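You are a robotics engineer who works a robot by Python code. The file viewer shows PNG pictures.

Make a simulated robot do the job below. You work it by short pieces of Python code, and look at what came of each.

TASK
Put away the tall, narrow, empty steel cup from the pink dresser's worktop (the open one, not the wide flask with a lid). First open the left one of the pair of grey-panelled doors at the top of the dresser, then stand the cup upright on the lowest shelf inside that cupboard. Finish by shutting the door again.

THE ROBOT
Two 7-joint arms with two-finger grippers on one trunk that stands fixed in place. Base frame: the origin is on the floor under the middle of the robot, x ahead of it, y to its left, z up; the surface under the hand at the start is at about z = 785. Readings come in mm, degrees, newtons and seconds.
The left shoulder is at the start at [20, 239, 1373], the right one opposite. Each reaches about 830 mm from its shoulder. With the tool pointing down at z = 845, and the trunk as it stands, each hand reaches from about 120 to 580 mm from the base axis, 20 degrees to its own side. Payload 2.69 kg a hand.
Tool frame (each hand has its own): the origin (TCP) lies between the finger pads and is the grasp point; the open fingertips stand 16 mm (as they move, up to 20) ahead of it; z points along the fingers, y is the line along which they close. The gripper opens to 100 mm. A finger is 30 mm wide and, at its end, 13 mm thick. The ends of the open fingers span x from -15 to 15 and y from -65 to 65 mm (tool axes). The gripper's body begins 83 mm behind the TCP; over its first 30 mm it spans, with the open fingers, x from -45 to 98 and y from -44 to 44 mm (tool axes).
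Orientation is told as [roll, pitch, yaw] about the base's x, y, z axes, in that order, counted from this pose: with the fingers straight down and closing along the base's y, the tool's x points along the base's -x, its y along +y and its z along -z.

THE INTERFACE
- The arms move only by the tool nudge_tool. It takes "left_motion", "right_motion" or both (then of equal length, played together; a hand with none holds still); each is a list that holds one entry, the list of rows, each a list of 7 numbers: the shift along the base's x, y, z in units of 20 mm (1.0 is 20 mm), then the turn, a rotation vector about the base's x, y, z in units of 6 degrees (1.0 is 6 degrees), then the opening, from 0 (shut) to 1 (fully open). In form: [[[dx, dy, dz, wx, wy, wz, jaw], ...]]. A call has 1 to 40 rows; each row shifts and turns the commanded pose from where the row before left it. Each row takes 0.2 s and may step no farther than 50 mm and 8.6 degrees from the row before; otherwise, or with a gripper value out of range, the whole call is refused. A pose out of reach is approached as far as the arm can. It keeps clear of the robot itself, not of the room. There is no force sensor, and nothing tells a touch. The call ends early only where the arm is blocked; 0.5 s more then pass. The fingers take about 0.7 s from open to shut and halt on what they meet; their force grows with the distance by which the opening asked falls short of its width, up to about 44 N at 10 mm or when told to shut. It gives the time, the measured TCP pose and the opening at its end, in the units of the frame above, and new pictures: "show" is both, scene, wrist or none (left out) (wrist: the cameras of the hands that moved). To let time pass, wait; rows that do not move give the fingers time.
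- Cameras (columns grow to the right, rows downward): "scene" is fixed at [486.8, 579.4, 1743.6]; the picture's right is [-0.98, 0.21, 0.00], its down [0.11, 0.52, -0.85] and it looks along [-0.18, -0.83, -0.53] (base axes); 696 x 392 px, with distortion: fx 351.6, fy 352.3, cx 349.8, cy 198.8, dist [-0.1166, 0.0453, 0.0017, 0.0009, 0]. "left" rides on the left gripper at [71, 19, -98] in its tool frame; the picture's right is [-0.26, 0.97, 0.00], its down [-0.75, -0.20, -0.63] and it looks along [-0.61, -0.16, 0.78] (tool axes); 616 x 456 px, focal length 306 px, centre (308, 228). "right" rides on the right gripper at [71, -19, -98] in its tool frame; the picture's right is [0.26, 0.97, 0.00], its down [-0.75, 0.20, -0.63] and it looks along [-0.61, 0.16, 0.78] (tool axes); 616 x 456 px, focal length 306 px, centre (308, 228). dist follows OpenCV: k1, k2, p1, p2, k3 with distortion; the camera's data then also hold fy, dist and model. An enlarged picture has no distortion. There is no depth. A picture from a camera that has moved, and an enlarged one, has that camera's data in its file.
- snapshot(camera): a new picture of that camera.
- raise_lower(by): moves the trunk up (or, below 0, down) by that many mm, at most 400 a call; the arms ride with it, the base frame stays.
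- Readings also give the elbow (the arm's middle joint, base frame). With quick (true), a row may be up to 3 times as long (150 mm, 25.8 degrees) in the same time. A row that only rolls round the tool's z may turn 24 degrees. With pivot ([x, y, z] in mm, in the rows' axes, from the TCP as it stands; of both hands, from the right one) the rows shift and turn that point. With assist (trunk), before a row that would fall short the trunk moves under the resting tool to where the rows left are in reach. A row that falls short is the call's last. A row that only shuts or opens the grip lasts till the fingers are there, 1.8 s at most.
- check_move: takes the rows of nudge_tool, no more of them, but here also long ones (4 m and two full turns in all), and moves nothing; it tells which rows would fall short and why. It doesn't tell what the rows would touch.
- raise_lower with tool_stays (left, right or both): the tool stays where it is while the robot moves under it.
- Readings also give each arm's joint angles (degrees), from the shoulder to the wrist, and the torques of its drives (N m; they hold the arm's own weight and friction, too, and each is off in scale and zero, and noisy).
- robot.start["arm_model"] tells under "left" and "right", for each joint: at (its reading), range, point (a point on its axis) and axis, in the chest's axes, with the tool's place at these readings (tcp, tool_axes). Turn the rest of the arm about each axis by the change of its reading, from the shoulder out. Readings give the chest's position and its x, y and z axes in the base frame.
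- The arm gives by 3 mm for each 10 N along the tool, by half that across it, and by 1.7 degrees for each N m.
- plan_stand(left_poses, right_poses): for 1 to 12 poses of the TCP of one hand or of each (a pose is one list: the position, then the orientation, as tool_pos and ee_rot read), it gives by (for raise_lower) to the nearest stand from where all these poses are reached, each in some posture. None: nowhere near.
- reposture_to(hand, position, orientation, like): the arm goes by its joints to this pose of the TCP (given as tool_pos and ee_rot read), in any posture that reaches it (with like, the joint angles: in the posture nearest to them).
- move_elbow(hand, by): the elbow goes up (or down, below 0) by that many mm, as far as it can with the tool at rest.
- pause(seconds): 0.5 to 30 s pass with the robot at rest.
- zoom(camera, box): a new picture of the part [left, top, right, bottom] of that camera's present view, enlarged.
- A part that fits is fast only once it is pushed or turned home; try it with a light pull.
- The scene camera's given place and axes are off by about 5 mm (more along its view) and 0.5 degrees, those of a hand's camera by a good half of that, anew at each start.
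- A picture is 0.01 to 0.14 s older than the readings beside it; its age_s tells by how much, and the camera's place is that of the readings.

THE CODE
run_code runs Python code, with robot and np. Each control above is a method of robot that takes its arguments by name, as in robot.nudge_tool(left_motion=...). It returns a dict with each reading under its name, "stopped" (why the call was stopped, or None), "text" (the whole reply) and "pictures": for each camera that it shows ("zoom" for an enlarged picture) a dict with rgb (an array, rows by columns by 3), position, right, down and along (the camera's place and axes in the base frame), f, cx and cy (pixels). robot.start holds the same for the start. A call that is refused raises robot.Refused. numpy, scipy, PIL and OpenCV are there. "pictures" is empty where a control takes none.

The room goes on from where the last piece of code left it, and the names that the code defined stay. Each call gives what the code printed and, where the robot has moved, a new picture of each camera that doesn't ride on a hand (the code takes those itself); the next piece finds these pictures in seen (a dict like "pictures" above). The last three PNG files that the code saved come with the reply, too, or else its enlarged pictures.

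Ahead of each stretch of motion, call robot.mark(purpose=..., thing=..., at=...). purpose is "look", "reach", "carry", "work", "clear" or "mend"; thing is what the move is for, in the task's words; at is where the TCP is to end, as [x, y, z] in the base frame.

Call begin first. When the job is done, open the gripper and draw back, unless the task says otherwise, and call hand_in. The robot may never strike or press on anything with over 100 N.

Request:
begin()

```text
The code runs in /workdir/runs/start0.
time: 0.0
left_tool_pos: [298.9, 5.3, 1594.6]
left_ee_rot: [0.2, 0.0, 0.0]
left_finger_gap: 99.7
left_joint angles: [165.7, 3.0, 62.6, 67.0, -15.8, -108.0, 56.6]
left_joint torques: [6.95, 4.51, 1.34, -6.15, 0.06, 0.09, 0.02]
left_elbow: [115.0, 226.4, 1683.1]
right_tool_pos: [392.0, -313.2, 1506.4]
right_ee_rot: [-0.2, -0.1, 0.0]
right_finger_gap: 99.7
right_joint angles: [154.5, 46.8, 60.6, 87.1, 129.7, 112.4, -143.0]
right_joint torques: [9.72, -7.11, 4.56, -3.48, -0.02, 0.05, -0.01]
right_elbow: [135.1, -456.1, 1583.9]
trunk travel left (down, up): [-600.0, 90.0]
chest position: [23.0, -0.1, 1372.0]
chest axes: [[0.9999, -0.0002, -0.0172], [0.0002, 1.0, 0.0001], [0.0172, -0.0001, 0.9999]]
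at 0 s; pictures: scene
```

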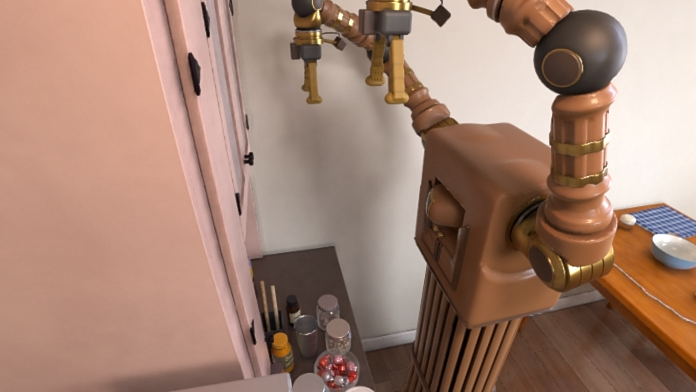

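```python
from PIL import Image
import json
def save(p,name):
    Image.fromarray(np.asarray(p['rgb']).astype(np.uint8)).save(name)
print({k:v for k,v in robot.start.items() if k not in('pictures','text')})
for c in ['left','right']:
    r=robot.snapshot(camera=c)
    p=r['pictures'][c]; save(p,c+'0.png')
    print({k:v for k,v in p.items() if k!='rgb'})
    globals()[c+'0']=p
r=robot.zoom(camera='scene',box=[230,240,400,392]); save(r['pictures']['zoom'],'z.png')
print({k:v for k,v in r['pictures']['zoom'].items() if k!='rgb'}, r['pictures']['zoom']['rgb'].shape)
```

```text
{'stopped': None, 'time': 0.0, 'left_tool_pos': [298.9, 5.3, 1594.6], 'left_ee_rot': [0.2, 0.0, 0.0], 'left_finger_gap': 99.7, 'left_joint angles': [165.7, 3.0, 62.6, 67.0, -15.8, -108.0, 56.6], 'left_joint torques': [6.95, 4.51, 1.34, -6.15, 0.06, 0.09, 0.02], 'left_elbow': [115.0, 226.4, 1683.1], 'right_tool_pos': [392.0, -313.2, 1506.4], 'right_ee_rot': [-0.2, -0.1, 0.0], 'right_finger_gap': 99.7, 'right_joint angles': [154.5, 46.8, 60.6, 87.1, 129.7, 112.4, -143.0], 'right_joint torques': [9.72, -7.11, 4.56, -3.48, -0.02, 0.05, -0.01], 'right_elbow': [135.1, -456.1, 1583.9], 'trunk travel left (down, up)': [-600.0, 90.0], 'chest position': [23.0, -0.1, 1372.0], 'chest axes': [[0.9999, -0.0002, -0.0172], [0.0002, 1.0, 0.0001], [0.0172, -0.0001, 0.9999]], 'arm_model': {'left': {'at': [165.75, 3.04, 62.56, 66.98, -15.81, -108.0, 56.65], 'range': [[-66.0, 170.0], [-23.0, 147.0], [-147.0, 147.0], [2.0, 144.0], [-164.0, 164.0], [-115.0, 115.0], [-172.0, 172.0]], 'point': [[-3.6, 169.9, 0.4], [-3.6, 238.9, 0.4], [18.6, 244.0, 94.4], [83.9, 229.8, 312.0], [133.6, 165.8, 370.1], [237.3, 4.9, 435.8], [239.2, 5.1, 380.8]], 'axis': [[0.0, -1.0, 0.0001], [-0.9733, 0.0, 0.2295], [-0.2292, -0.0531, -0.9719], [0.8582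, 0.4602, -0.2275], [-0.5124, 0.7949, -0.3249], [-0.8342, -0.5505, -0.0311], [-0.0352, -0.0031, 0.9994]], 'slides': [False, False, False, False, False, False, False], 'tcp': [244.5, 5.6, 230.9], 'tool_axes': [[-0.9994, -0.0009, -0.0352], [-0.001, 1.0, 0.0031], [0.0352, 0.0031, -0.9994]]}, 'right': {'at': [154.47, 46.76, 60.6, 87.08, 129.73, 112.39, -142.96], 'range': [[-66.0, 170.0], [-23.0, 147.0], [-147.0, 147.0], [2.0, 144.0], [-164.0, 164.0], [-115.0, 115.0], [-172.0, 172.0]], 'point': [[-3.6, -169.7, 0.4], [-3.6, -238.7, 0.4], [23.9, -309.2, 60.7], [109.1, -455.9, 212.4], [185.4, -425.1, 268.8], [331.8, -312.0, 350.7], [333.8, -312.2, 295.7]], 'axis': [[0.0, -1.0, 0.0001], [0.9097, 0.0, -0.4154], [0.2846, -0.7284, 0.6232], [-0.644, 0.3363, 0.6871], [0.7237, 0.559, 0.4047], [-0.6024, 0.7978, -0.0248], [0.0356, -0.0042, -0.9994]], 'slides': [False, False, False, False, False, False, False], 'tcp': [339.1, -312.8, 145.8], 'tool_axes': [[-0.9994, -0.0007, -0.0356], [-0.0005, 1.0, -0.0042], [0.0356, -0.0042, -0.9994]]}}}
{'position': array([ 228.6,   23.4, 1691.8]), 'right': array([0.2567, 0.9665, 0.0026]), 'down': array([ 0.7506, -0.201 ,  0.6295]), 'along': array([ 0.6089, -0.1596, -0.7771]), 'f': 306.5, 'cx': 308.0, 'cy': 228.0, 'age_s': 0.021}
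{'position': array([ 318.5, -330. , 1604.2]), 'right': array([-0.2574,  0.9663, -0.0042]), 'down': array([0.7501, 0.2025, 0.6296]), 'along': array([ 0.6092,  0.1588, -0.7769]), 'f': 306.5, 'cx': 308.0, 'cy': 228.0, 'age_s': 0.028}
{'position': array([ 486.8,  579.4, 1743.6]), 'right': array([-0.9774,  0.2112,  0.    ]), 'down': array([ 0.1127,  0.5216, -0.8457]), 'along': array([-0.1786, -0.8267, -0.5336]), 'f': 856.9, 'cx': 437.5, 'cy': -100.5, 'age_s': 0.026} (390, 696, 3)
at 0 s; pictures: left0.png, right0.png, z.png
```

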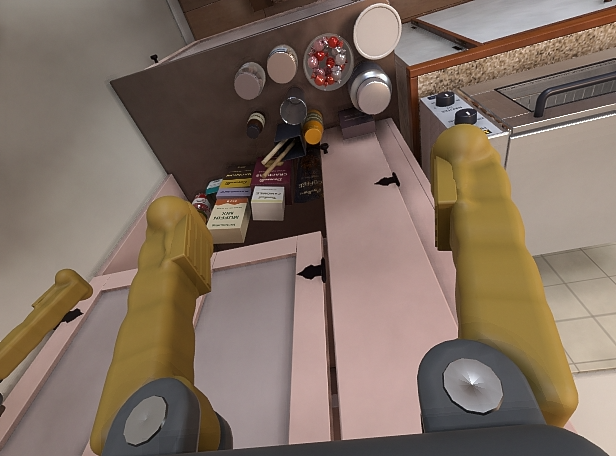

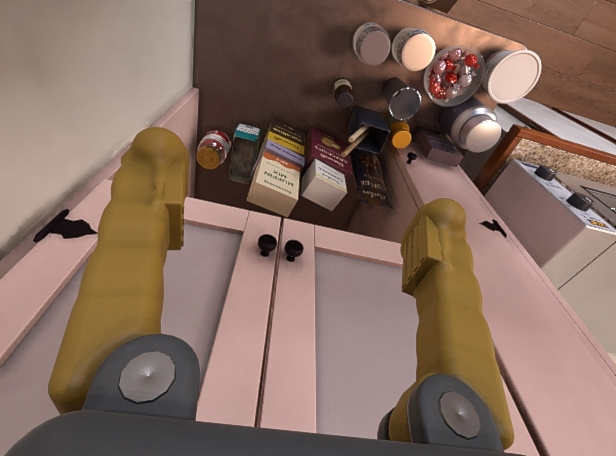

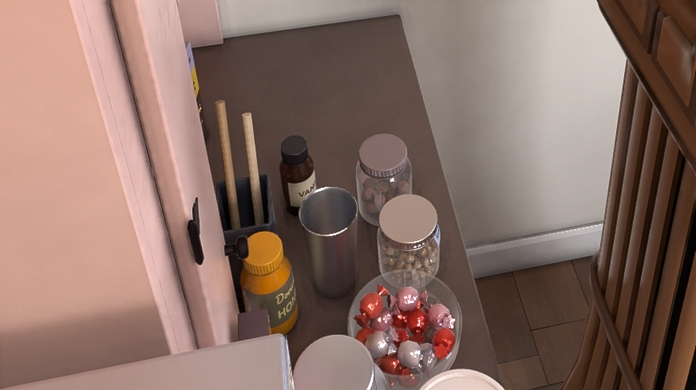

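```python
def Z(cam,box,name):
    p=robot.zoom(camera=cam,box=box)['pictures']['zoom']; save(p,name+'.png'); P[name]=p
    print(name,p['rgb'].shape,p['f'],p['cx'],p['cy']); return p
P={'left0':left0,'right0':right0}
def ray(p,u,v):
    if isinstance(p,str): p=P[p]
    if 'dist' in p and p['dist'] is not None and np.any(np.array(p['dist'])!=0):
        import cv2
        K=np.array([[p['f'],0,p['cx']],[0,p.get('fy',p['f']),p['cy']],[0,0,1.]])
        x,y=cv2.undistortPoints(np.array([[[u,v]]],float),K,np.array(p['dist'],float))[0,0]
    else:
        x=(u-p['cx'])/p['f']; y=(v-p['cy'])/p.get('fy',p['f'])
    d=x*np.array(p['right'])+y*np.array(p['down'])+np.array(p['along'])
    return np.array(p['position'],float),d/np.linalg.norm(d)
def tri(*obs):
    A=np.zeros((3,3));b=np.zeros(3);R=[ray(*o) for o in obs]
    for o,d in R:
        M=np.eye(3)-np.outer(d,d);A+=M;b+=M@o
    X=np.linalg.solve(A,b)
    return X.round(1),[round(float(np.linalg.norm(np.cross(X-o,d))),1) for o,d in R]
def hit(p,u,v,ax,val):
    o,d=ray(p,u,v); t=(val-o[ax])/d[ax]; return (o+t*d).round(1)
def proj(p,X):
    if isinstance(p,str): p=P[p]
    d=np.array(X,float)-np.array(p['position']); z=d@np.array(p['along'])
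    return np.array([p['cx']+p['f']*(d@np.array(p['right']))/z,p['cy']+p.get('fy',p['f'])*(d@np.array(p['down']))/z])
Z('left',[220,0,420,150],'l1');Z('right',[320,10,520,160],'r1');Z('scene',[130,0,400,280],'s1')
```

```text
l1 (456, 616, 3) 931.8 271.5 693.1
r1 (456, 616, 3) 931.8 -32.5 662.7
s1 (390, 696, 3) 459.3 468.1 278.9
at 0 s; pictures: l1.png, r1.png, s1.png
```

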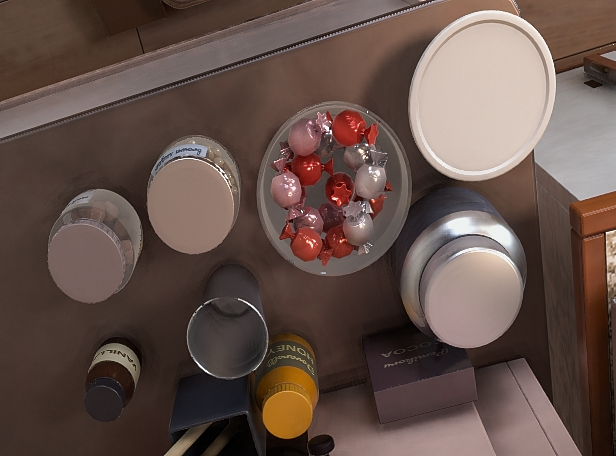

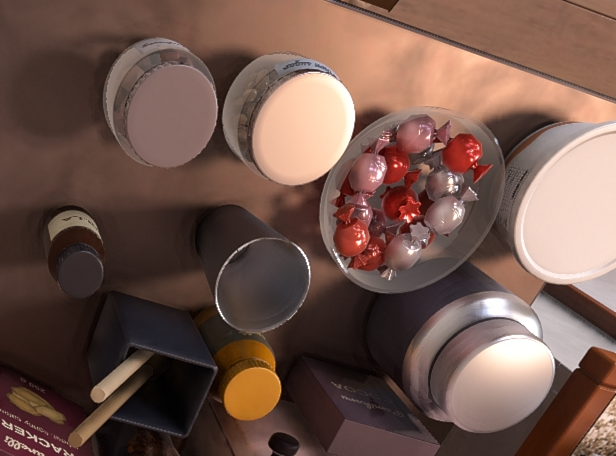

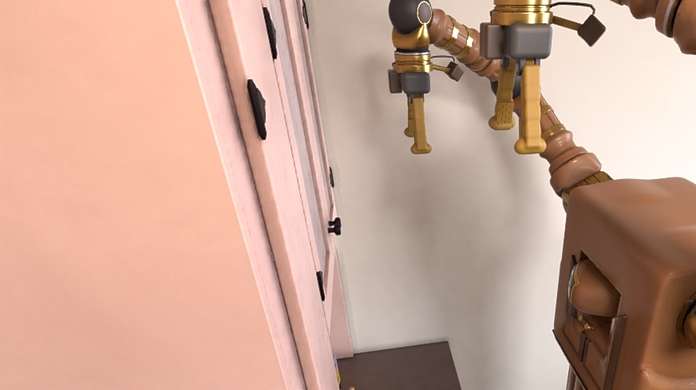

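```python
P['z']=r['pictures']['zoom']
print('cup rim',tri(('l1',228,338),('r1',262,284),('z',329,211)))
print('jarA lid (gray)',tri(('l1',87,262),('r1',171,116),('z',383,153)))
print('jarB lid',tri(('l1',191,205),('r1',303,128),('z',408,216)))
print('honey lid',tri(('l1',287,413),('r1',251,393),('z',262,246)))
print('vanilla',tri(('l1',105,402),('r1',80,272),('z',294,145)))
print('flask',tri(('l1',473,298),('r1',500,382)))
print('tub',tri(('l1',481,95),('r1',585,203)))
print('small knob',tri(('l1',321,446),('r1',283,447),('z',242,247)))
Z('right',[200,180,360,300],'r2');Z('scene',[215,125,285,195],'s2');Z('left',[240,130,440,330],'l2')
```

```text
cup rim (array([469.3, -75.2, 912.2]), [2.3, 1.8, 4.0])
jarA lid (gray) (array([ 391.2, -172.7,  881.9]), [2.9, 1.8, 4.6])
jarB lid (array([375.4, -79.7, 871.6]), [3.5, 1.7, 5.2])
honey lid (array([546.3, -45.3, 909.7]), [4.0, 1.0, 4.9])
vanilla (array([ 501.2, -199.8,  891.6]), [3.1, 2.3, 5.2])
flask (array([482. , 121.8, 930.3]), [0.7, 0.7])
tub (array([364.1, 158.4, 841.6]), [2.4, 2.4])
small knob (array([565.2, -19.9, 949.5]), [3.3, 0.9, 3.3])
r2 (456, 616, 3) 1164.7 414.4 182.4
s2 (390, 696, 3) 1909.8 899.7 410.2
l2 (456, 616, 3) 698.8 235.0 223.4
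at 0 s; pictures: r2.png, s2.png, l2.png
```

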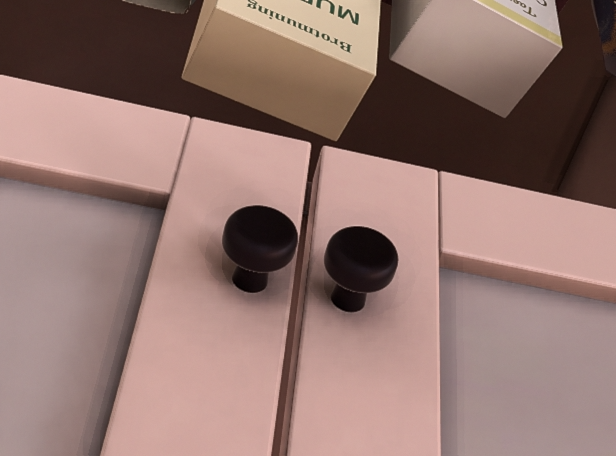

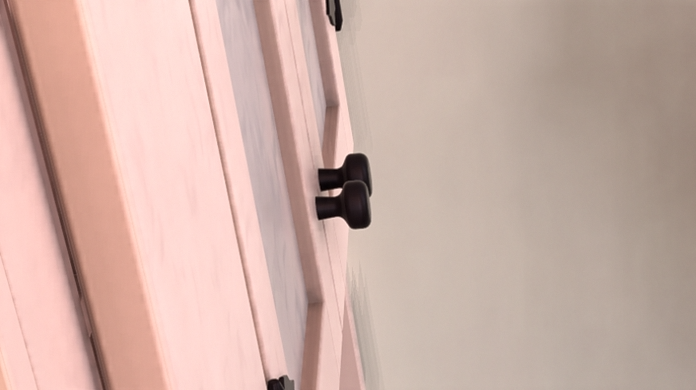

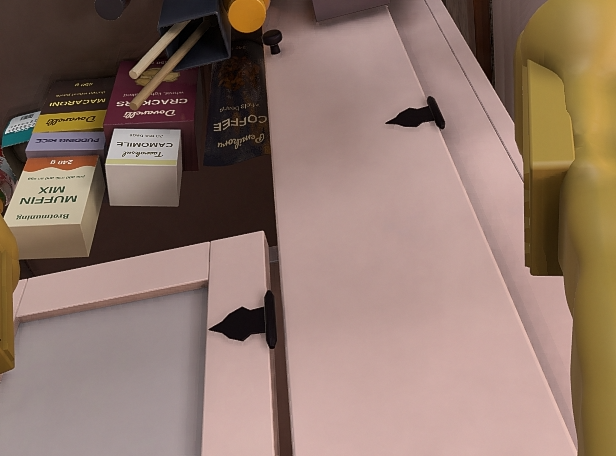

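```python
print('knobL head',tri(('r2',361,259),('s2',357,205)))
print('knobR head',tri(('r2',260,238),('s2',358,177)))
print('knobL base',tri(('r2',348,300),('s2',317,208)))
print('knobR base',tri(('r2',250,281),('s2',320,179)))
print('muffin corner',tri(('r2',336,140),('l2',88,258)))
print('camomile corner',tri(('r2',505,117),('l2',179,206)))
print('door rail joint',tri(('r2',439,171),('l2',20,279)))
Z('right',[380,130,616,330],'r3');Z('scene',[170,0,290,130],'s3');Z('scene',[200,170,290,280],'s4')
```

```text
knobL head (array([ 565. , -283.8, 1336.7]), [2.0, 2.0])
knobR head (array([ 565.2, -316. , 1336.4]), [2.3, 2.3])
knobL base (array([ 583.6, -283.7, 1337. ]), [2.1, 2.1])
knobR base (array([ 583.3, -315.8, 1337.2]), [2.2, 2.2])
muffin corner (array([ 701.5, -274.8, 1094.4]), [0.7, 0.7])
camomile corner (array([ 707.6, -171.6, 1025.6]), [0.4, 0.4])
door rail joint (array([ 574.8, -253.6, 1266. ]), [1.0, 1.0])
r3 (456, 616, 3) 698.8 -86.2 223.4
s3 (390, 696, 3) 962.7 692.7 579.1
s4 (390, 696, 3) 1216.7 717.9 102.1
at 0 s; pictures: r3.png, s3.png, s4.png
```

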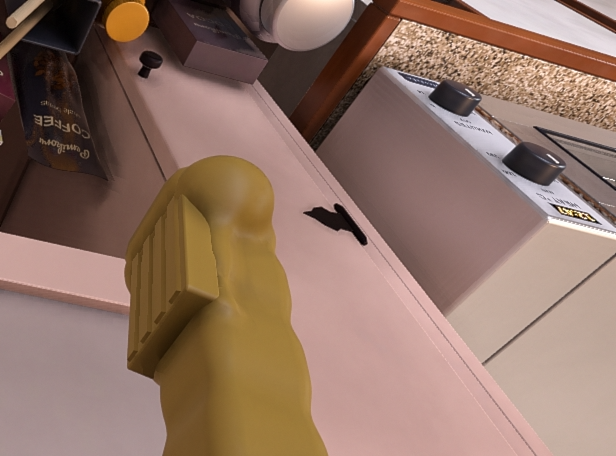

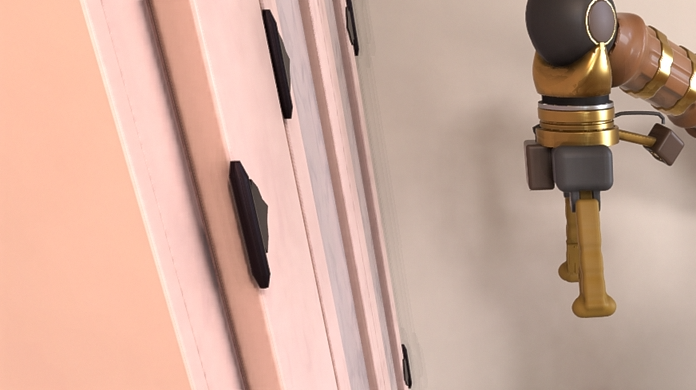

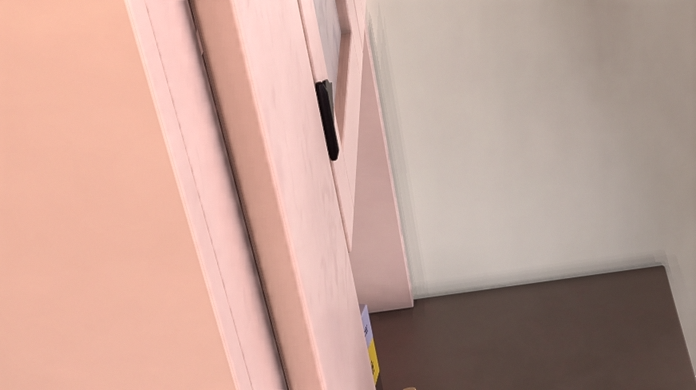

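```python
print('hinge bottom end',tri(('l2',269,291),('s4',334,160)))
print('hinge top end',tri(('l2',272,349),('s4',322,82)))
print('door corner bottom',tri(('l2',264,231),('s4',351,250)))
for xx in (575,580,584):
    print(xx,'corner',hit('l2',264,231,0,xx),'rail joint',hit('l2',210,241,0,xx),'tip',hit('l2',209,329,0,xx),'freecorner',hit('r2',322,146,0,xx),hit('r2',311,142,0,xx),'railjoint',hit('r2',439,171,0,xx),hit('l2',20,279,0,xx))
print('worktop corner',tri(('z',399,15),('left0',109,81),('s4',664,265)))
print('side panel foot',tri(('s4',412,306),('right0',197,88),('left0',171,174)))
print('sticks',tri(('r1',76,440),('z',221,102),('l2',134,107)),tri(('r1',97,395),('z',247,114),('l2',133,75)))
print('upper hinge', hit('s3',270,10,1,-35),hit('s3',287,118,1,-35))
print('tall door hinge', hit('s3',236,161,0,575),hit('s3',263,288,0,575), hit('l2',431,97,0,575))
print('right hinge', hit('right0',50,225,0,575))
print('oven',tri(('r3',456,93),('left0',446,98)),tri(('r3',534,158),('left0',466,115)))
Z('left',[262,80,332,140],'l3');Z('right',[370,70,440,130],'r4');Z('scene',[285,305,335,365],'s5')
```

```text
hinge bottom end (array([ 582.6,  -44.4, 1329.4]), [2.2, 2.2])
hinge top end (array([ 581.1,  -44.1, 1384.2]), [1.1, 1.1])
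door corner bottom (array([ 583.4,  -46. , 1260.1]), [2.5, 2.5])
575 corner [ 575.   -43.7 1266.8] rail joint [ 575.   -88.2 1265.5] tip [ 575.   -86.4 1360.3] freecorner [ 575.  -297.9 1267.3] [ 575.  -302.1 1266.3] railjoint [ 575.  -253.8 1267.4] [ 575.  -254.4 1264.2]
580 corner [ 580.   -44.7 1260.7] rail joint [ 580.   -89.8 1259.3] tip [ 580.   -88.  1355.5] freecorner [ 580.  -297.3 1260.7] [ 580.  -301.5 1259.7] railjoint [ 580.  -252.3 1260.8] [ 580.  -258.5 1258.1]
584 corner [ 584.   -45.5 1255.8] rail joint [ 584.   -91.1 1254.4] tip [ 584.   -89.3 1351.7] freecorner [ 584.  -296.8 1255.5] [ 584.  -301.1 1254.4] railjoint [ 584.  -251.1 1255.6] [ 584.  -261.7 1253.1]
worktop corner (array([ 304.2, -568.8,  771.4]), [3.5, 6.4, 3.1])
side panel foot (array([ 604.2, -552.6,  774.2]), [6.7, 4.5, 2.4])
sticks (array([ 580.3, -185.4, 1000.5]), [1.5, 3.0, 1.5]) (array([ 552.1, -178.1,  981.8]), [1.3, 3.3, 2.2])
upper hinge [ 578.8  -35.  1726.8] [ 581.3  -35.  1675.8]
tall door hinge [ 575.   148.6 1681.5] [ 575.   153.9 1634. ] [ 575.   117.3 1126.1]
right hinge [ 575.  -535.7 1359.9]
oven (array([502.8, 266.7, 988.8]), [0.4, 0.4]) (array([ 502.4,  265.4, 1102.1]), [1.8, 1.8])
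l3 (456, 616, 3) 2329.5 391.6 1124.8
r4 (456, 616, 3) 2329.5 -429.2 1200.8
s5 (390, 696, 3) 2162.7 599.2 -657.9
at 0 s; pictures: l3.png, r4.png, s5.png
```

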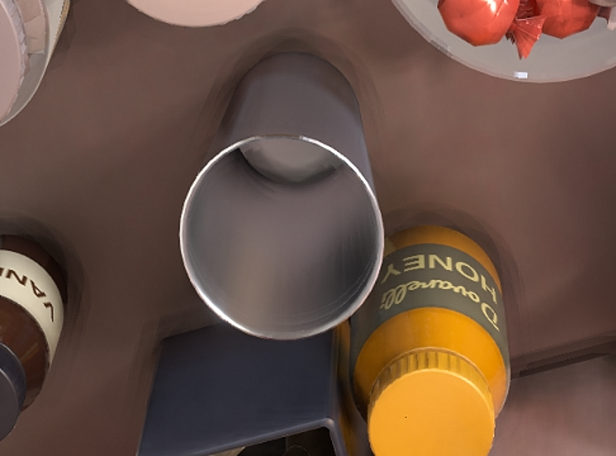

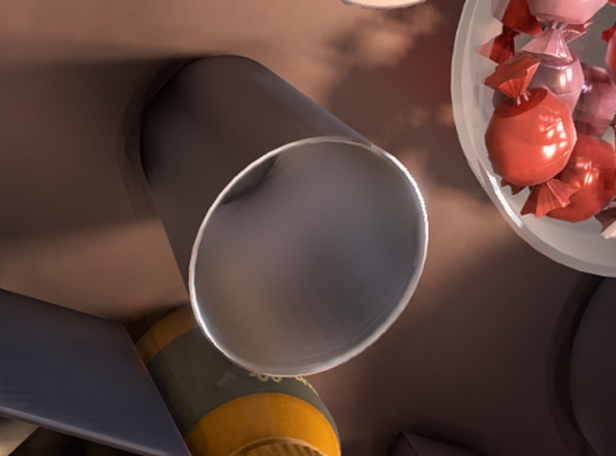

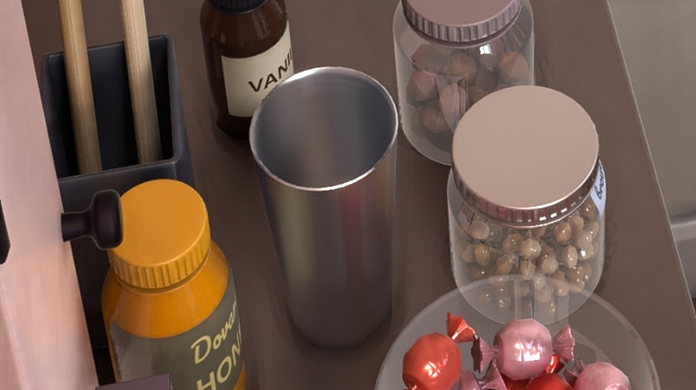

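```python
from scipy.optimize import least_squares
def circ(p,pts,z):
    Q=np.array([hit(p,u,v,2,z)[:2] for u,v in pts])
    s=least_squares(lambda a:np.linalg.norm(Q-a[:2],axis=1)-a[2],[*Q.mean(0),30]); return s.x.round(1),np.abs(s.fun).max().round(1)
rl=[(180,237),(384,237),(285,135),(287,339),(210,165),(355,166),(354,311),(212,309)]
rr=[(189,280),(429,230),(335,137),(290,377),(230,183),(400,163),(388,327),(215,345)]
rs=[(250,135),(398,115),(330,67),(320,191),(275,88),(380,84),(375,168),(272,175)]
for z in (900,910,915,920):
    print(z,circ('l3',rl,z),circ('r4',rr,z),circ('s5',rs,z))
bl=[(295,52),(260,62),(238,88),(330,62),(352,88)]
br=[(141,130),(152,95),(185,65),(225,54),(255,62)]
bs=[(290,312),(305,338),(340,349),(372,338),(391,310)]
for z in (770,775,780,785):
    print(z,circ('l3',bl,z),circ('r4',br,z),circ('s5',bs,z))
print(robot.start['text'] if 'text' in robot.start else '')
```

```text
900 (array([471.4, -76.7,  33.8]), np.float64(0.5)) (array([471.8, -68.9,  34.1]), np.float64(0.4)) (array([473.1, -87.3,  33.9]), np.float64(0.5))
910 (array([468.4, -75.4,  33.4]), np.float64(0.5)) (array([469.6, -72.6,  33.6]), np.float64(0.4)) (array([473.3, -79.4,  33.6]), np.float64(0.5))
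915 (array([466.8, -74.8,  33.2]), np.float64(0.4)) (array([468.5, -74.4,  33.3]), np.float64(0.4)) (array([473.4, -75.4,  33.4]), np.float64(0.5))
920 (array([465.3, -74.2,  32.9]), np.float64(0.5)) (array([467.4, -76.3,  33.1]), np.float64(0.4)) (array([473.4, -71.5,  33.2]), np.float64(0.5))
770 (array([470. , -75.6,  24.2]), np.float64(0.2)) (array([469.9, -71.2,  23.6]), np.float64(0.4)) (array([473.7, -85.3,  25.4]), np.float64(0.3))
775 (array([468.7, -75.1,  24.1]), np.float64(0.2)) (array([469. , -72.7,  23.5]), np.float64(0.4)) (array([473.8, -81.8,  25.3]), np.float64(0.3))
780 (array([467.3, -74.5,  23.9]), np.float64(0.2)) (array([468. , -74.3,  23.3]), np.float64(0.4)) (array([473.8, -78.4,  25.1]), np.float64(0.3))
785 (array([466. , -73.9,  23.8]), np.float64(0.2)) (array([467.1, -75.9,  23.1]), np.float64(0.4)) (array([473.9, -75. ,  25. ]), np.float64(0.3))
time: 0.0
left_tool_pos: [298.9, 5.3, 1594.6]
left_ee_rot: [0.2, 0.0, 0.0]
left_finger_gap: 99.7
left_joint angles: [165.7, 3.0, 62.6, 67.0, -15.8, -108.0, 56.6]
left_joint torques: [6.95, 4.51, 1.34, -6.15, 0.06, 0.09, 0.02]
left_elbow: [115.0, 226.4, 1683.1]
right_tool_pos: [392.0, -313.2, 1506.4]
right_ee_rot: [-0.2, -0.1, 0.0]
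right_finger_gap: 99.7
right_joint angles: [154.5, 46.8, 60.6, 87.1, 129.7, 112.4, -143.0]
right_joint torques: [9.72, -7.11, 4.56, -3.48, -0.02, 0.05, -0.01]
right_elbow: [135.1, -456.1, 1583.9]
trunk travel left (down, up): [-600.0, 90.0]
chest position: [23.0, -0.1, 1372.0]
chest axes: [[0.9999, -0.0002, -0.0172], [0.0002, 1.0, 0.0001], [0.0172, -0.0001, 0.9999]]
at 0 s; pictures: none, as the robot has not moved
```

```python
from scipy.spatial.transform import Rotation as Rot, Slerp
R0=np.diag([-1.,1,-1])
def rpy2R(e): return Rot.from_euler('xyz',e,degrees=True).as_matrix()@R0
def R2rpy(R): return Rot.from_matrix(R@R0.T).as_euler('xyz',degrees=True)
AM=robot.start['arm_model']
state=dict(robot.start)
def fk(h,q,st=None):
    st=st or state
    m=AM[h]; R=np.eye(3); t=np.zeros(3); pts=[]
    for i in range(7):
        p=np.array(m['point'][i]);a=np.array(m['axis'][i]);a=a/np.linalg.norm(a)
        pts.append(R@p+t)
        Ri=Rot.from_rotvec(a*np.radians(q[i]-m['at'][i])).as_matrix()
        t=R@(p-Ri@p)+t; R=R@Ri
    C=np.array(st['chest axes']).T; c=np.array(st['chest position'])
    T=np.array(m['tool_axes']).T
    return C@(R@np.array(m['tcp'])+t)+c, C@R@T, np.array([C@p+c for p in pts])
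for h in('left','right'):
    p,R,pts=fk(h,state[h+'_joint angles']); print(p.round(1),R2rpy(R).round(1),pts.round(0).tolist())
def toolR(z,x):
    z=np.array(z,float);z/=np.linalg.norm(z);x=np.array(x,float);x-=z*(x@z);x/=np.linalg.norm(x)
    return np.column_stack([x,np.cross(z,x),z])
def dirv(yaw,down=0):
    a,b=np.radians([yaw,down]);return np.array([np.cos(a)*np.cos(b),np.sin(a)*np.cos(b),-np.sin(b)])
for yaw in(-15,-25,-30,-35,-40,-45,-55):
  for s in (1,-1):
    R=toolR(dirv(yaw),s*dirv(yaw-90))
    o=robot.plan_stand(left_poses=[[558,-282,1337,*R2rpy(R).round(2)]])
    print(yaw,s,o['text'][:200])
print('wall',hit('z',470,277,2,0),hit('z',600,253,2,0))
```

```text
[ 271.4    5.1 1598.3] [ 0.2 -1.  -0.1] [[19.0, 170.0, 1372.0], [19.0, 239.0, 1372.0], [43.0, 244.0, 1466.0], [113.0, 229.0, 1682.0], [163.0, 165.0, 1740.0], [268.0, 4.0, 1803.0], [269.0, 4.0, 1748.0]]
[ 364.4 -313.2 1512. ] [-0.2 -1.1  0.1] [[19.0, -170.0, 1372.0], [19.0, -239.0, 1372.0], [48.0, -309.0, 1432.0], [135.0, -456.0, 1582.0], [213.0, -425.0, 1638.0], [361.0, -312.0, 1717.0], [362.0, -313.0, 1662.0]]
-15 1 by: None
-15 -1 by: None
-25 1 by: None
-25 -1 by: None
-30 1 by: None
-30 -1 by: None
-35 1 by: 0.0
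-35 -1 by: -100.0
-40 1 by: 0.0
-40 -1 by: 0.0
-45 1 by: 0.0
-45 -1 by: 0.0
-55 1 by: 0.0
-55 -1 by: 0.0
wall [ 167.4 -553.7    0. ] [-140.4 -549.7    0. ]
at 0 s; pictures: scene
```

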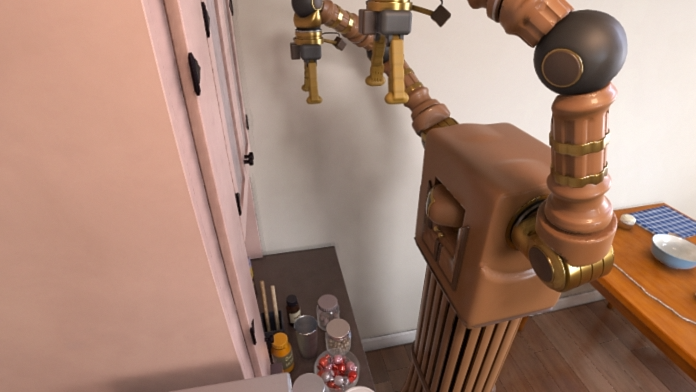

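```python
from PIL import ImageDraw
def overlay(p,pts,name,col='lime'):
    if isinstance(p,str): p=P[p]
    im=Image.fromarray(np.asarray(p['rgb']).astype(np.uint8)); d=ImageDraw.Draw(im)
    for X in pts:
        c=col
        if len(X)==2: X,c=X
        u,v=proj(p,X); d.ellipse([u-2,v-2,u+2,v+2],fill=c)
    im.save(name)
Z('scene',[270,0,696,240],'s6')
pts=[]
for h in('left','right'):
    p,R,J=fk(h,state[h+'_joint angles'])
    pts+=[(j,'cyan') for j in J]+[(p,'cyan')]
    T=np.array(state[h+'_tool_pos'])
    pts+=[(T,'red'),(T+[0,57,-16],'red'),(T+[0,-57,-16],'red'),(T+[0,0,205],'red'),(state[h+'_elbow'],'red')]
overlay('s6',pts,'o.png')
def rows_between(p0,R0_,p1,R1,n,jaw):
    dp=(np.array(p1,float)-p0)/n/20; w=np.degrees(Rot.from_matrix(R1@R0_.T).as_rotvec())/n/6
    return [[*dp,*w,jaw] for _ in range(n)]
for s in (1,-1):
    R=toolR(dirv(-40),s*dirv(-130))
    o=robot.check_move(left_motion=[rows_between(np.array(state['left_tool_pos']),rpy2R(state['left_ee_rot']),[520,-250,1337],R,20,0.5)])
    print({k:v for k,v in o.items() if k!='pictures'})
```

```text
s6 (390, 696, 3) 529.7 129.6 323.9
{'stopped': None, 'text': "left hand would fall short: row 17 (row 17: the arm would meet the robot's body; short by 4.0 mm and 1.0 degrees; another posture of the arm reaches the last pose; with assist the robot looks for a place from which the rows are in reach)", 'left hand would fall short': "row 17 (row 17: the arm would meet the robot's body; short by 4.0 mm and 1.0 degrees; another posture of the arm reaches the last pose; with assist the robot looks for a place from which the rows are in reach)"}
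{'stopped': None, 'text': "left hand would fall short: row 16, 20 (row 16: the arm would meet the robot's body; short by 5.0 mm and 2.0 degrees; another posture of the arm reaches the last pose; with assist the robot looks for a place from which the rows are in reach)", 'left hand would fall short': "row 16, 20 (row 16: the arm would meet the robot's body; short by 5.0 mm and 2.0 degrees; another posture of the arm reaches the last pose; with assist the robot looks for a place from which the rows are in reach)"}
at 0 s; pictures: scene, s6.png, o.png
```

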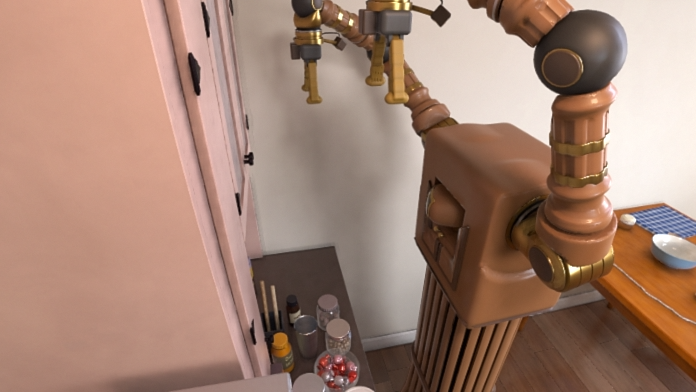

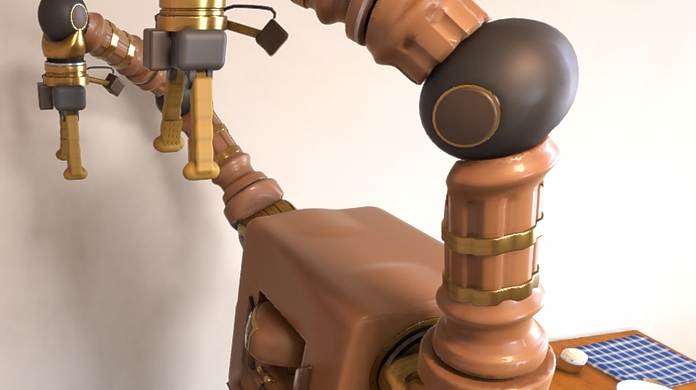

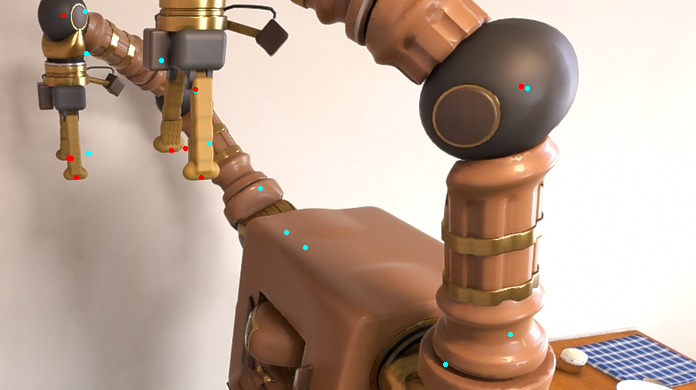

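```python
Ry1=Rot.from_euler('y',1.02,degrees=True).as_matrix()
fk0=fk
def fk(h,q,st=None):
    p,R,J=fk0(h,q,st); return Ry1@p,Ry1@R,J@Ry1.T
def cur(h): return np.array(state[h+'_tool_pos'],float),rpy2R(state[h+'_ee_rot'])
def poses2rows(start,poses,jaws):
    p0,Ra=start; rows=[]
    if np.isscalar(jaws): jaws=[jaws]*len(poses)
    for (p,R),j in zip(poses,jaws):
        rows.append([*map(float,(np.array(p)-p0)/20),*map(float,np.degrees(Rot.from_matrix(R@Ra.T).as_rotvec())/6),float(j)]); p0,Ra=np.array(p,float),R
    return rows
def lerp(a,b,n):
    s=Slerp([0,1],Rot.from_matrix([a[1],b[1]]))
    return [(np.array(a[0],float)*(1-t)+np.array(b[0],float)*t,s(t).as_matrix()) for t in np.arange(1,n+1)/n]
H=np.array([579.,-44.3,0]); K=np.array([564.,-284,1337])
def Rz(a): return Rot.from_euler('z',a,degrees=True).as_matrix()
def knob(th): return H+Rz(-th)@(K-H)
def gpose(th,yaw,a=9,b=4,back=0):
    R=toolR(dirv(yaw),dirv(yaw-90)); return knob(th)-R[:,2]*(a+back)+R[:,0]*b,R
print(knob(45),knob(90))
for yaw in(-40,-45,-50,-55,-60):
    ps=lerp(cur('left'),gpose(0,yaw,back=50),14)+lerp(gpose(0,yaw,back=50),gpose(0,yaw),4)
    ps+=[gpose(th,yaw+(-110-yaw)*th/95) for th in np.arange(5,96,5)]
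    o=robot.check_move(left_motion=[poses2rows(cur('left'),ps,0.5)])
    print(yaw,o['text'])
```

```text
[ 398.89990283 -203.18689373 1337.        ] [ 339.3  -29.3 1337. ]
-40 left hand would fall short: row 12 (row 12: the arm would meet the robot's body; short by 5.0 mm and 1.0 degrees; another posture of the arm reaches the last pose; with assist the robot looks for a place from which the rows are in reach)
-45 left hand would fall short: row 13 (row 13: the arm would meet the robot's body; short by 10.0 mm and 2.0 degrees; another posture of the arm reaches the last pose; with assist the robot looks for a place from which the rows are in reach)
-50 every row is in reach
-55 every row is in reach
-60 every row is in reach
at 0 s; pictures: scene
```

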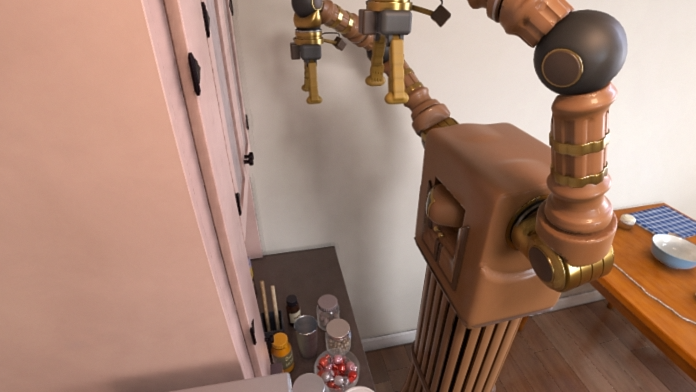

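```python
def ik(h,p,R,q0,w=0.02,st=None,extra=None):
    rg=np.array(AM[h]['range']); q0=np.clip(np.array(q0,float),rg[:,0]+.01,rg[:,1]-.01)
    def f(q):
        P_,R_,J=fk(h,q,st)
        return np.r_[P_-p,200*Rot.from_matrix(R_@R.T).as_rotvec(),w*(q-q0)]
    s=least_squares(f,q0,bounds=(rg[:,0],rg[:,1])); return s.x,np.linalg.norm(s.fun[:6])
def cupR(yaw,down,up=1): return toolR(dirv(yaw,down),[0,0,up])
for name,p,R in [('cup',[468,-75,890],cupR(20,30)),('front',[500,-190,1420],cupR(5,30)),('in',[670,-180,1390],cupR(5,30))]:
    print(name)
    for q0 in ([20,20,0,90,0,-40,0],[20,20,0,90,150,40,-150],[20,20,0,90,-150,40,150],[20,20,0,90,0,-40,170],[20,20,0,90,0,-40,-170],[60,50,60,90,100,60,-100]):
        q,e=ik('right',np.array(p,float),R,q0); print(q.round(0),round(e,1),fk('right',q)[2][3].round(0))
print('left')
for yaw in (-45,-50):
  for q0 in ([90,0,60,40,0,-40,50],[60,0,0,40,0,-40,50],[120,0,60,40,0,-40,50]):
    q,e=ik('left',*gpose(0,yaw),q0); print(q.round(0),round(e,1),fk('left',q)[2][3].round(0))
```

```text
cup
[ 66.  20.  45.  93. 157. -63. -50.] 0.0 [ 315. -329. 1220.]
[ 35.  32.  90.  93. 148. -47. -85.] 0.0 [ 206. -383. 1131.]
[ 63.  23.  50.  93. -25.  61. 125.] 0.0 [ 304. -342. 1209.]
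[ 74.  10.  29.  93. -17.  68. 144.] 0.0 [ 342. -278. 1252.]
[  80.  -23.   -8.   93.   -1.   73. -172.] 13.5 [ 332. -117. 1288.]
[ 34.  32.  92.  93. 148. -47. -86.] 0.0 [ 202. -383. 1129.]
front
[170.  -3.   2. 127. 164. -23.  16.] 50.6 [ 134. -223. 1682.]
[170.  -2.   2. 127. 164. -23.  16.] 50.6 [ 134. -224. 1682.]
[125.  54.  83. 129.  61.  75.  76.] 0.1 [ 220. -484. 1488.]
[170.  31.  28. 129.  65.  36.  99.] 0.1 [ 124. -391. 1646.]
[ 170.   -0.    4.  127.   -9.   22. -172.] 49.7 [ 134. -234. 1683.]
[ 92.  50. 121. 129.  54.  93.  64.] 0.0 [ 270. -469. 1392.]
in
[125.  35.  62.  94.  62.  48.  71.] 0.0 [ 281. -405. 1517.]
[151.  -4.   3.  94. 164.  -4.  18.] 0.1 [ 231. -213. 1635.]
[111.  39.  82.  94.  56.  58.  63.] 0.1 [ 297. -419. 1462.]
[151.  -3.   5.  94.   8.   4. 172.] 0.0 [ 232. -221. 1635.]
[ 151.   -4.    4.   94.   -7.    4. -172.] 0.0 [ 231. -216. 1635.]
[ 88.  36. 117.  94.  43.  74.  48.] 0.0 [ 321. -406. 1369.]
left
[107. -14.  65.  76.  -4.  42.  36.] 0.0 [ 342.  136. 1444.]
[114. -18.  55.  76.  -3.  43.  49.] 0.0 [ 325.  116. 1475.]
[112. -17.  58.  76.  -4.  43.  45.] 0.0 [ 331.  123. 1465.]
[104. -11.  67.  76. -11.  36.  36.] 0.0 [ 350.  152. 1431.]
[111. -14.  59.  76. -12.  38.  49.] 0.0 [ 338.  136. 1461.]
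[108. -13.  62.  76. -11.  37.  44.] 0.0 [ 343.  142. 1450.]
at 0 s; pictures: none, as the robot has not moved
```

```python
cmd={h:cur(h) for h in('left','right')}; jawc={'left':1.0,'right':1.0}
def ease(a,b,n):
    s=Slerp([0,1],Rot.from_matrix([a[1],b[1]])); ts=prof(n)
    return [(np.array(a[0],float)*(1-t)+np.array(b[0],float)*t,s(t).as_matrix()) for t in ts]
def prof(n,r=3):
    v=np.array([min(1,(i+.7)/r,(n-i-.3)/r) for i in range(n)]); t=np.cumsum(v)/v.sum(); t[-1]=1; return np.clip(t,0,1)
def mk(left=None,right=None,lj=None,rj=None):
    kw={}
    for h,ps,j in(('left',left,lj),('right',right,rj)):
        if ps is not None:
            rows=poses2rows(cmd[h],ps,jawc[h] if j is None else j); kw[h+'_motion']=[rows]
    return kw
def chk(**a):
    kw=mk(**a)
    for k,v in kw.items():
        v=np.array(v[0]); print(k,len(v),'max step',(np.linalg.norm(v[:,:3],axis=1)*20).max().round(1),(np.linalg.norm(v[:,3:6],axis=1)*6).max().round(1))
    t=robot.check_move(**kw)['text']; print(t); return t
def go(show='none',**a):
    kw=mk(**a); o=robot.nudge_tool(show=show,**kw)
    state.update({k:v for k,v in o.items() if k!='pictures'})
    for h in('left','right'):
        if a.get(h) is not None:
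            cmd[h]=(np.array(a[h][-1][0],float),a[h][-1][1]); jawc[h]=kw[h+'_motion'][0][-1][6]
    print(o['text']); print('stopped',o['stopped'])
    for h in('left','right'):
        p,R=cur(h); print(h,'err',(p-cmd[h][0]).round(1),np.degrees(Rot.from_matrix(R@cmd[h][1].T).as_rotvec()).round(1),'fkerr',(fk(h,state[h+'_joint angles'])[0]-p).round(1))
    return o
def S(cam,name):
    p=robot.snapshot(camera=cam)['pictures'][cam]; P[name]=p; save(p,name+'.png'); return p
n=17
L=ease(cmd['left'],gpose(0,-50,back=50),n)
Rr=ease(cmd['right'],(cmd['right'][0]+[-20,-8,0],cmd['right'][1]),n)
lj=list(1-0.5*prof(n))
t=chk(left=L,right=Rr,lj=lj)
if 'every row' in t:
    robot.mark(purpose='reach',thing='knob of the left grey-panelled door',at=[float(x) for x in gpose(0,-50)[0]])
    go(left=L,right=Rr,lj=lj)
    S('left','l4');S('right','r5');Z('scene',[215,110,335,200],'s7')
```

```text
left_motion 17 max step 29.3 6.7
right_motion 17 max step 1.5 0.0
every row is in reach
time: 5.4
left_tool_pos: [522.6, -241.8, 1335.3]
left_ee_rot: [-90.1, 0.1, 40.1]
left_finger_gap: 50.4
left_joint angles: [118.7, -10.5, 53.7, 91.7, -11.0, 47.2, 55.5]
left_joint torques: [14.54, 3.73, 5.67, -4.49, -0.33, 1.15, 0.06]
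left_elbow: [300.9, 155.8, 1509.8]
right_tool_pos: [369.4, -320.9, 1506.5]
right_ee_rot: [-0.3, 0.0, 0.1]
right_finger_gap: 99.7
right_joint angles: [157.1, 50.1, 60.7, 91.4, 130.3, 113.7, -141.2]
right_joint torques: [9.14, -6.91, 4.64, -3.16, -0.01, 0.03, 0.05]
right_elbow: [122.0, -471.6, 1577.7]
left joints allow a turn about the tool's z of: [20.0, -220.0]
right joints allow a turn about the tool's z of: [330.0, -30.0]
trunk travel left (down, up): [-600.0, 90.0]
chest position: [23.3, -0.1, 1372.2]
chest axes: [[0.9998, -0.0001, -0.0174], [0.0001, 1.0, 0.0001], [0.0174, -0.0001, 0.9998]]
stopped None
left err [-0.4 -0.4 -1.7] [-0.1  0.   0.1] fkerr [-0.   1.5 -1.5]
right err [-2.6  0.3  0.1] [-0.1  0.1  0.1] fkerr [-0.2 -0.1 -1.9]
s7 (390, 696, 3) 1485.0 671.3 384.5
at 5 s; pictures: scene, l4.png, r5.png, s7.png
```

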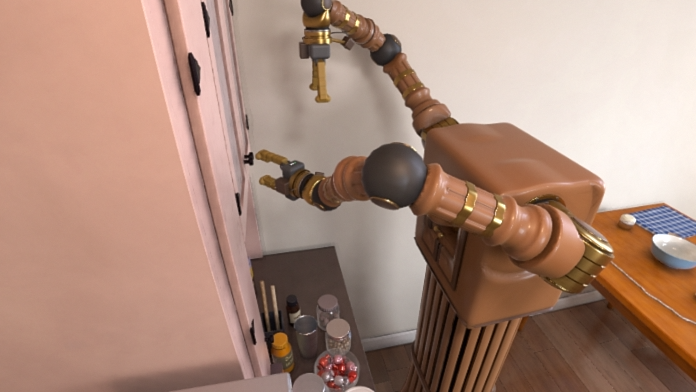

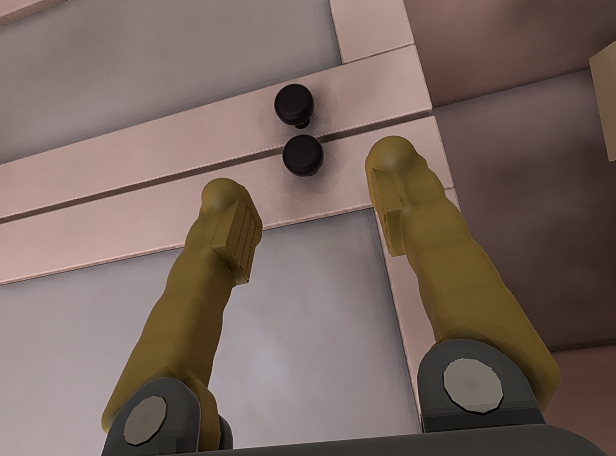

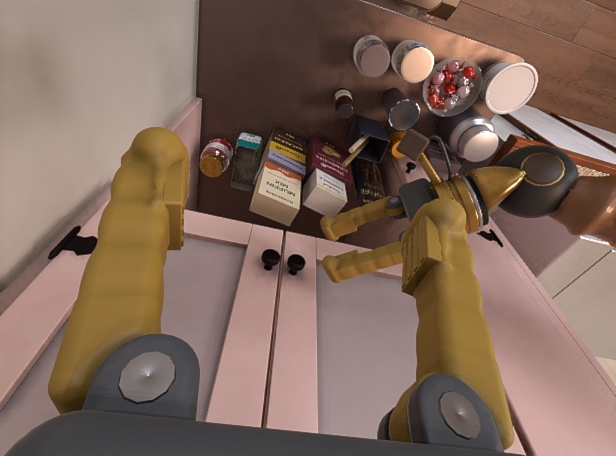

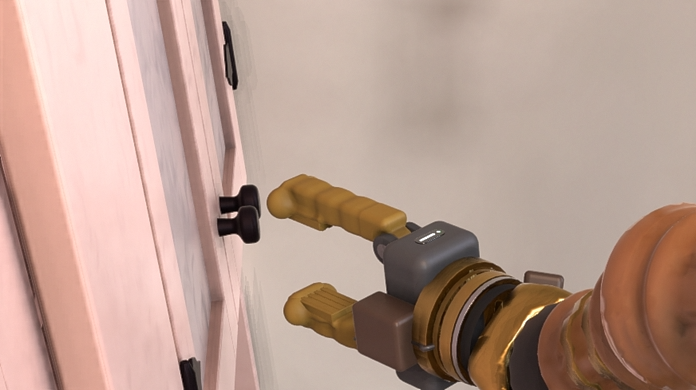

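```python
Z('left',[240,70,460,230],'l5');Z('right',[250,200,400,310],'r6')
T,R=cur('left')
pts=[(K,'red'),(T,'cyan')]+[(T+R@[x,y,z],'lime') for x in(-15,15) for y in(-25.2,25.2) for z in(0,20)]
overlay('s7',pts,'s7o.png');overlay('r6',pts,'r6o.png');overlay('l5',pts,'l5o.png')
```

```text
l5 (456, 616, 3) 858.2 190.4 446.4
r6 (456, 616, 3) 1258.7 238.2 117.1
at 5 s; pictures: s7o.png, r6o.png, l5o.png
```

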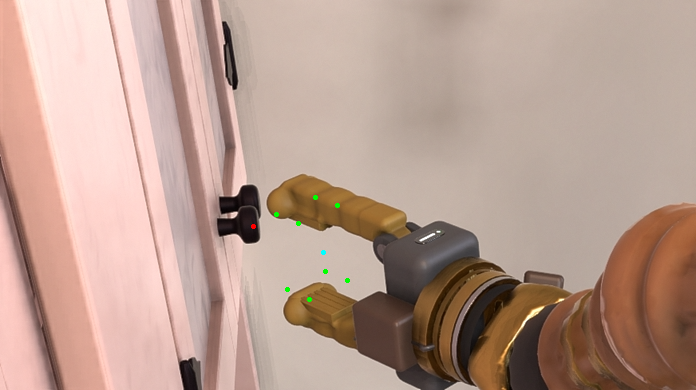

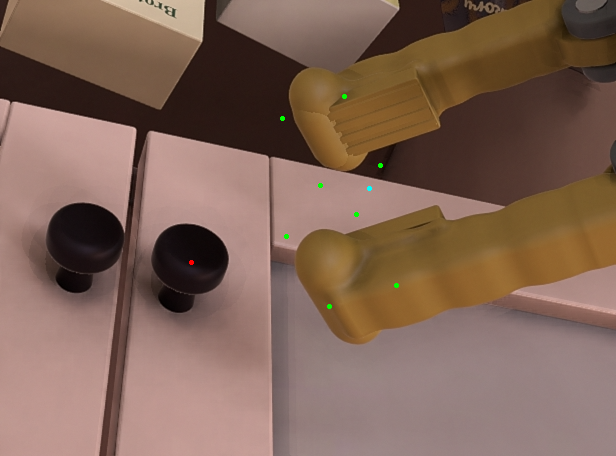

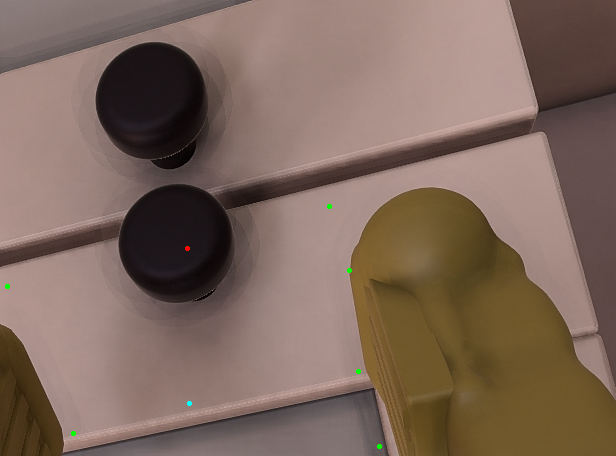

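```python
print('knobL',tri(('l5',176.5,243),('r6',190,259)),tri(('l5',176.5,243),('r6',190,259),('s7',248,224.5)),tri(('l5',176.5,243),('r2',361,259)))
print('knobR',tri(('l5',152,101),('r6',85,238)))
print('free corner',tri(('l5',545,133),('r6',149,132)))
print('R corner',tri(('l5',538,110),('r6',135,128)))
print('rail joint',tri(('l5',597,334),('r6',270,156)),tri(('l5',597,334),('l2',20,279)))
print('panel corner',tri(('l5',377,389),('r6',272,246)))
o,d=ray('l5',176.5,243); print(o,d)
for x in(560,562,564,566): print(hit('l5',176.5,243,0,x),hit('r6',190,259,0,x))
print('head dia',114/858.2*np.linalg.norm(K-o)*(d@P['l5']['along']))
for xx in (578,581): print(xx,hit('l2',269,291,0,xx),hit('l2',272,349,0,xx))
```

```text
knobL (array([ 561.4, -284.8, 1338.4]), [0.3, 0.3]) (array([ 565.1, -285.3, 1337.7]), [1.6, 2.4, 2.2]) (array([ 560.6, -284. , 1338.5]), [0.2, 0.2])
knobR (array([ 561.4, -316.6, 1338.3]), [0.4, 0.4])
free corner (array([ 580.7, -297.9, 1261. ]), [0.2, 0.2])
R corner (array([ 580.1, -303.1, 1261.3]), [0.3, 0.3])
rail joint (array([ 579.5, -253.6, 1262. ]), [0.5, 0.5]) (array([ 574.3, -252.9, 1264.5]), [1.2, 1.2])
panel corner (array([ 581.7, -252.6, 1305.2]), [0.8, 0.8])
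[ 405.  -211.1 1316.6] [ 0.89797521 -0.42154293  0.12626195]
[ 560.  -283.9 1338.4] [ 560.  -285.4 1339.6]
[ 562.  -284.8 1338.7] [ 562.  -285.  1337.6]
[ 564.  -285.7 1339. ] [ 564.  -284.6 1335.6]
[ 566.  -286.7 1339.2] [ 566.  -284.1 1333.6]
head dia 22.75870967937405
578 [ 578.   -43.1 1331.3] [ 578.   -43.3 1385.6]
581 [ 581.   -43.6 1328.2] [ 581.   -43.9 1382.9]
at 5 s; pictures: none, as the robot has not moved
```

```python
H=np.array([580.,-44.0,0]); K=np.array([562.,-284.8,1339.6])
def gpose(th,yaw,a=5.5,b=4,back=0):
    R=toolR(dirv(yaw),dirv(yaw-90)); return knob(th)-R[:,2]*(a+back)+R[:,0]*b,R
L=ease(cmd['left'],gpose(0,-50),5); L+=[L[-1]]
lj=[.5,.5,.48,.45,.42,0.0]
t=chk(left=L,lj=lj)
if 'every row' in t:
    robot.mark(purpose='reach',thing='knob of the left grey-panelled door',at=[float(x) for x in gpose(0,-50)[0]])
    go(left=L,lj=lj)
    Z('left',[200,110,440,290],'l6');Z('right',[250,200,400,310],'r7');Z('scene',[215,125,305,195],'s8')
```

```text
left_motion 6 max step 19.1 0.0
every row is in reach
time: 7.5
left_tool_pos: [553.9, -283.2, 1340.0]
left_ee_rot: [-90.0, 0.2, 40.2]
left_finger_gap: 20.7
left_joint angles: [114.0, -16.5, 55.2, 75.4, -10.5, 38.3, 54.3]
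left_joint torques: [13.19, 3.47, 3.6, -4.09, 0.09, 0.5, 0.09]
left_elbow: [303.1, 123.6, 1481.7]
right_tool_pos: [368.2, -321.1, 1506.1]
right_ee_rot: [-0.3, -0.1, 0.1]
right_finger_gap: 99.7
right_joint angles: [157.2, 50.0, 60.7, 91.3, 130.3, 113.7, -141.2]
right_joint torques: [8.51, -6.99, 4.53, -3.48, -0.02, 0.03, 0.04]
right_elbow: [121.9, -470.9, 1577.2]
left joints allow a turn about the tool's z of: [0.0, -180.0]
trunk travel left (down, up): [-600.0, 90.0]
chest position: [22.9, -0.3, 1371.7]
chest axes: [[0.9999, -0.0001, -0.0171], [0.0001, 1.0, 0.0002], [0.0171, -0.0002, 0.9999]]
stopped None
left err [-1.5 -0.   0.4] [-0.1  0.2  0.2] fkerr [ 1.   0.2 -0.3]
right err [-3.8  0.1 -0.3] [-0.1 -0.   0.1] fkerr [ 0.6  0.1 -0.9]
l6 (456, 616, 3) 776.5 277.6 298.9
r7 (456, 616, 3) 1258.7 238.2 117.1
s8 (390, 696, 3) 1909.8 844.7 410.2
at 8 s; pictures: scene, l6.png, r7.png, s8.png
```

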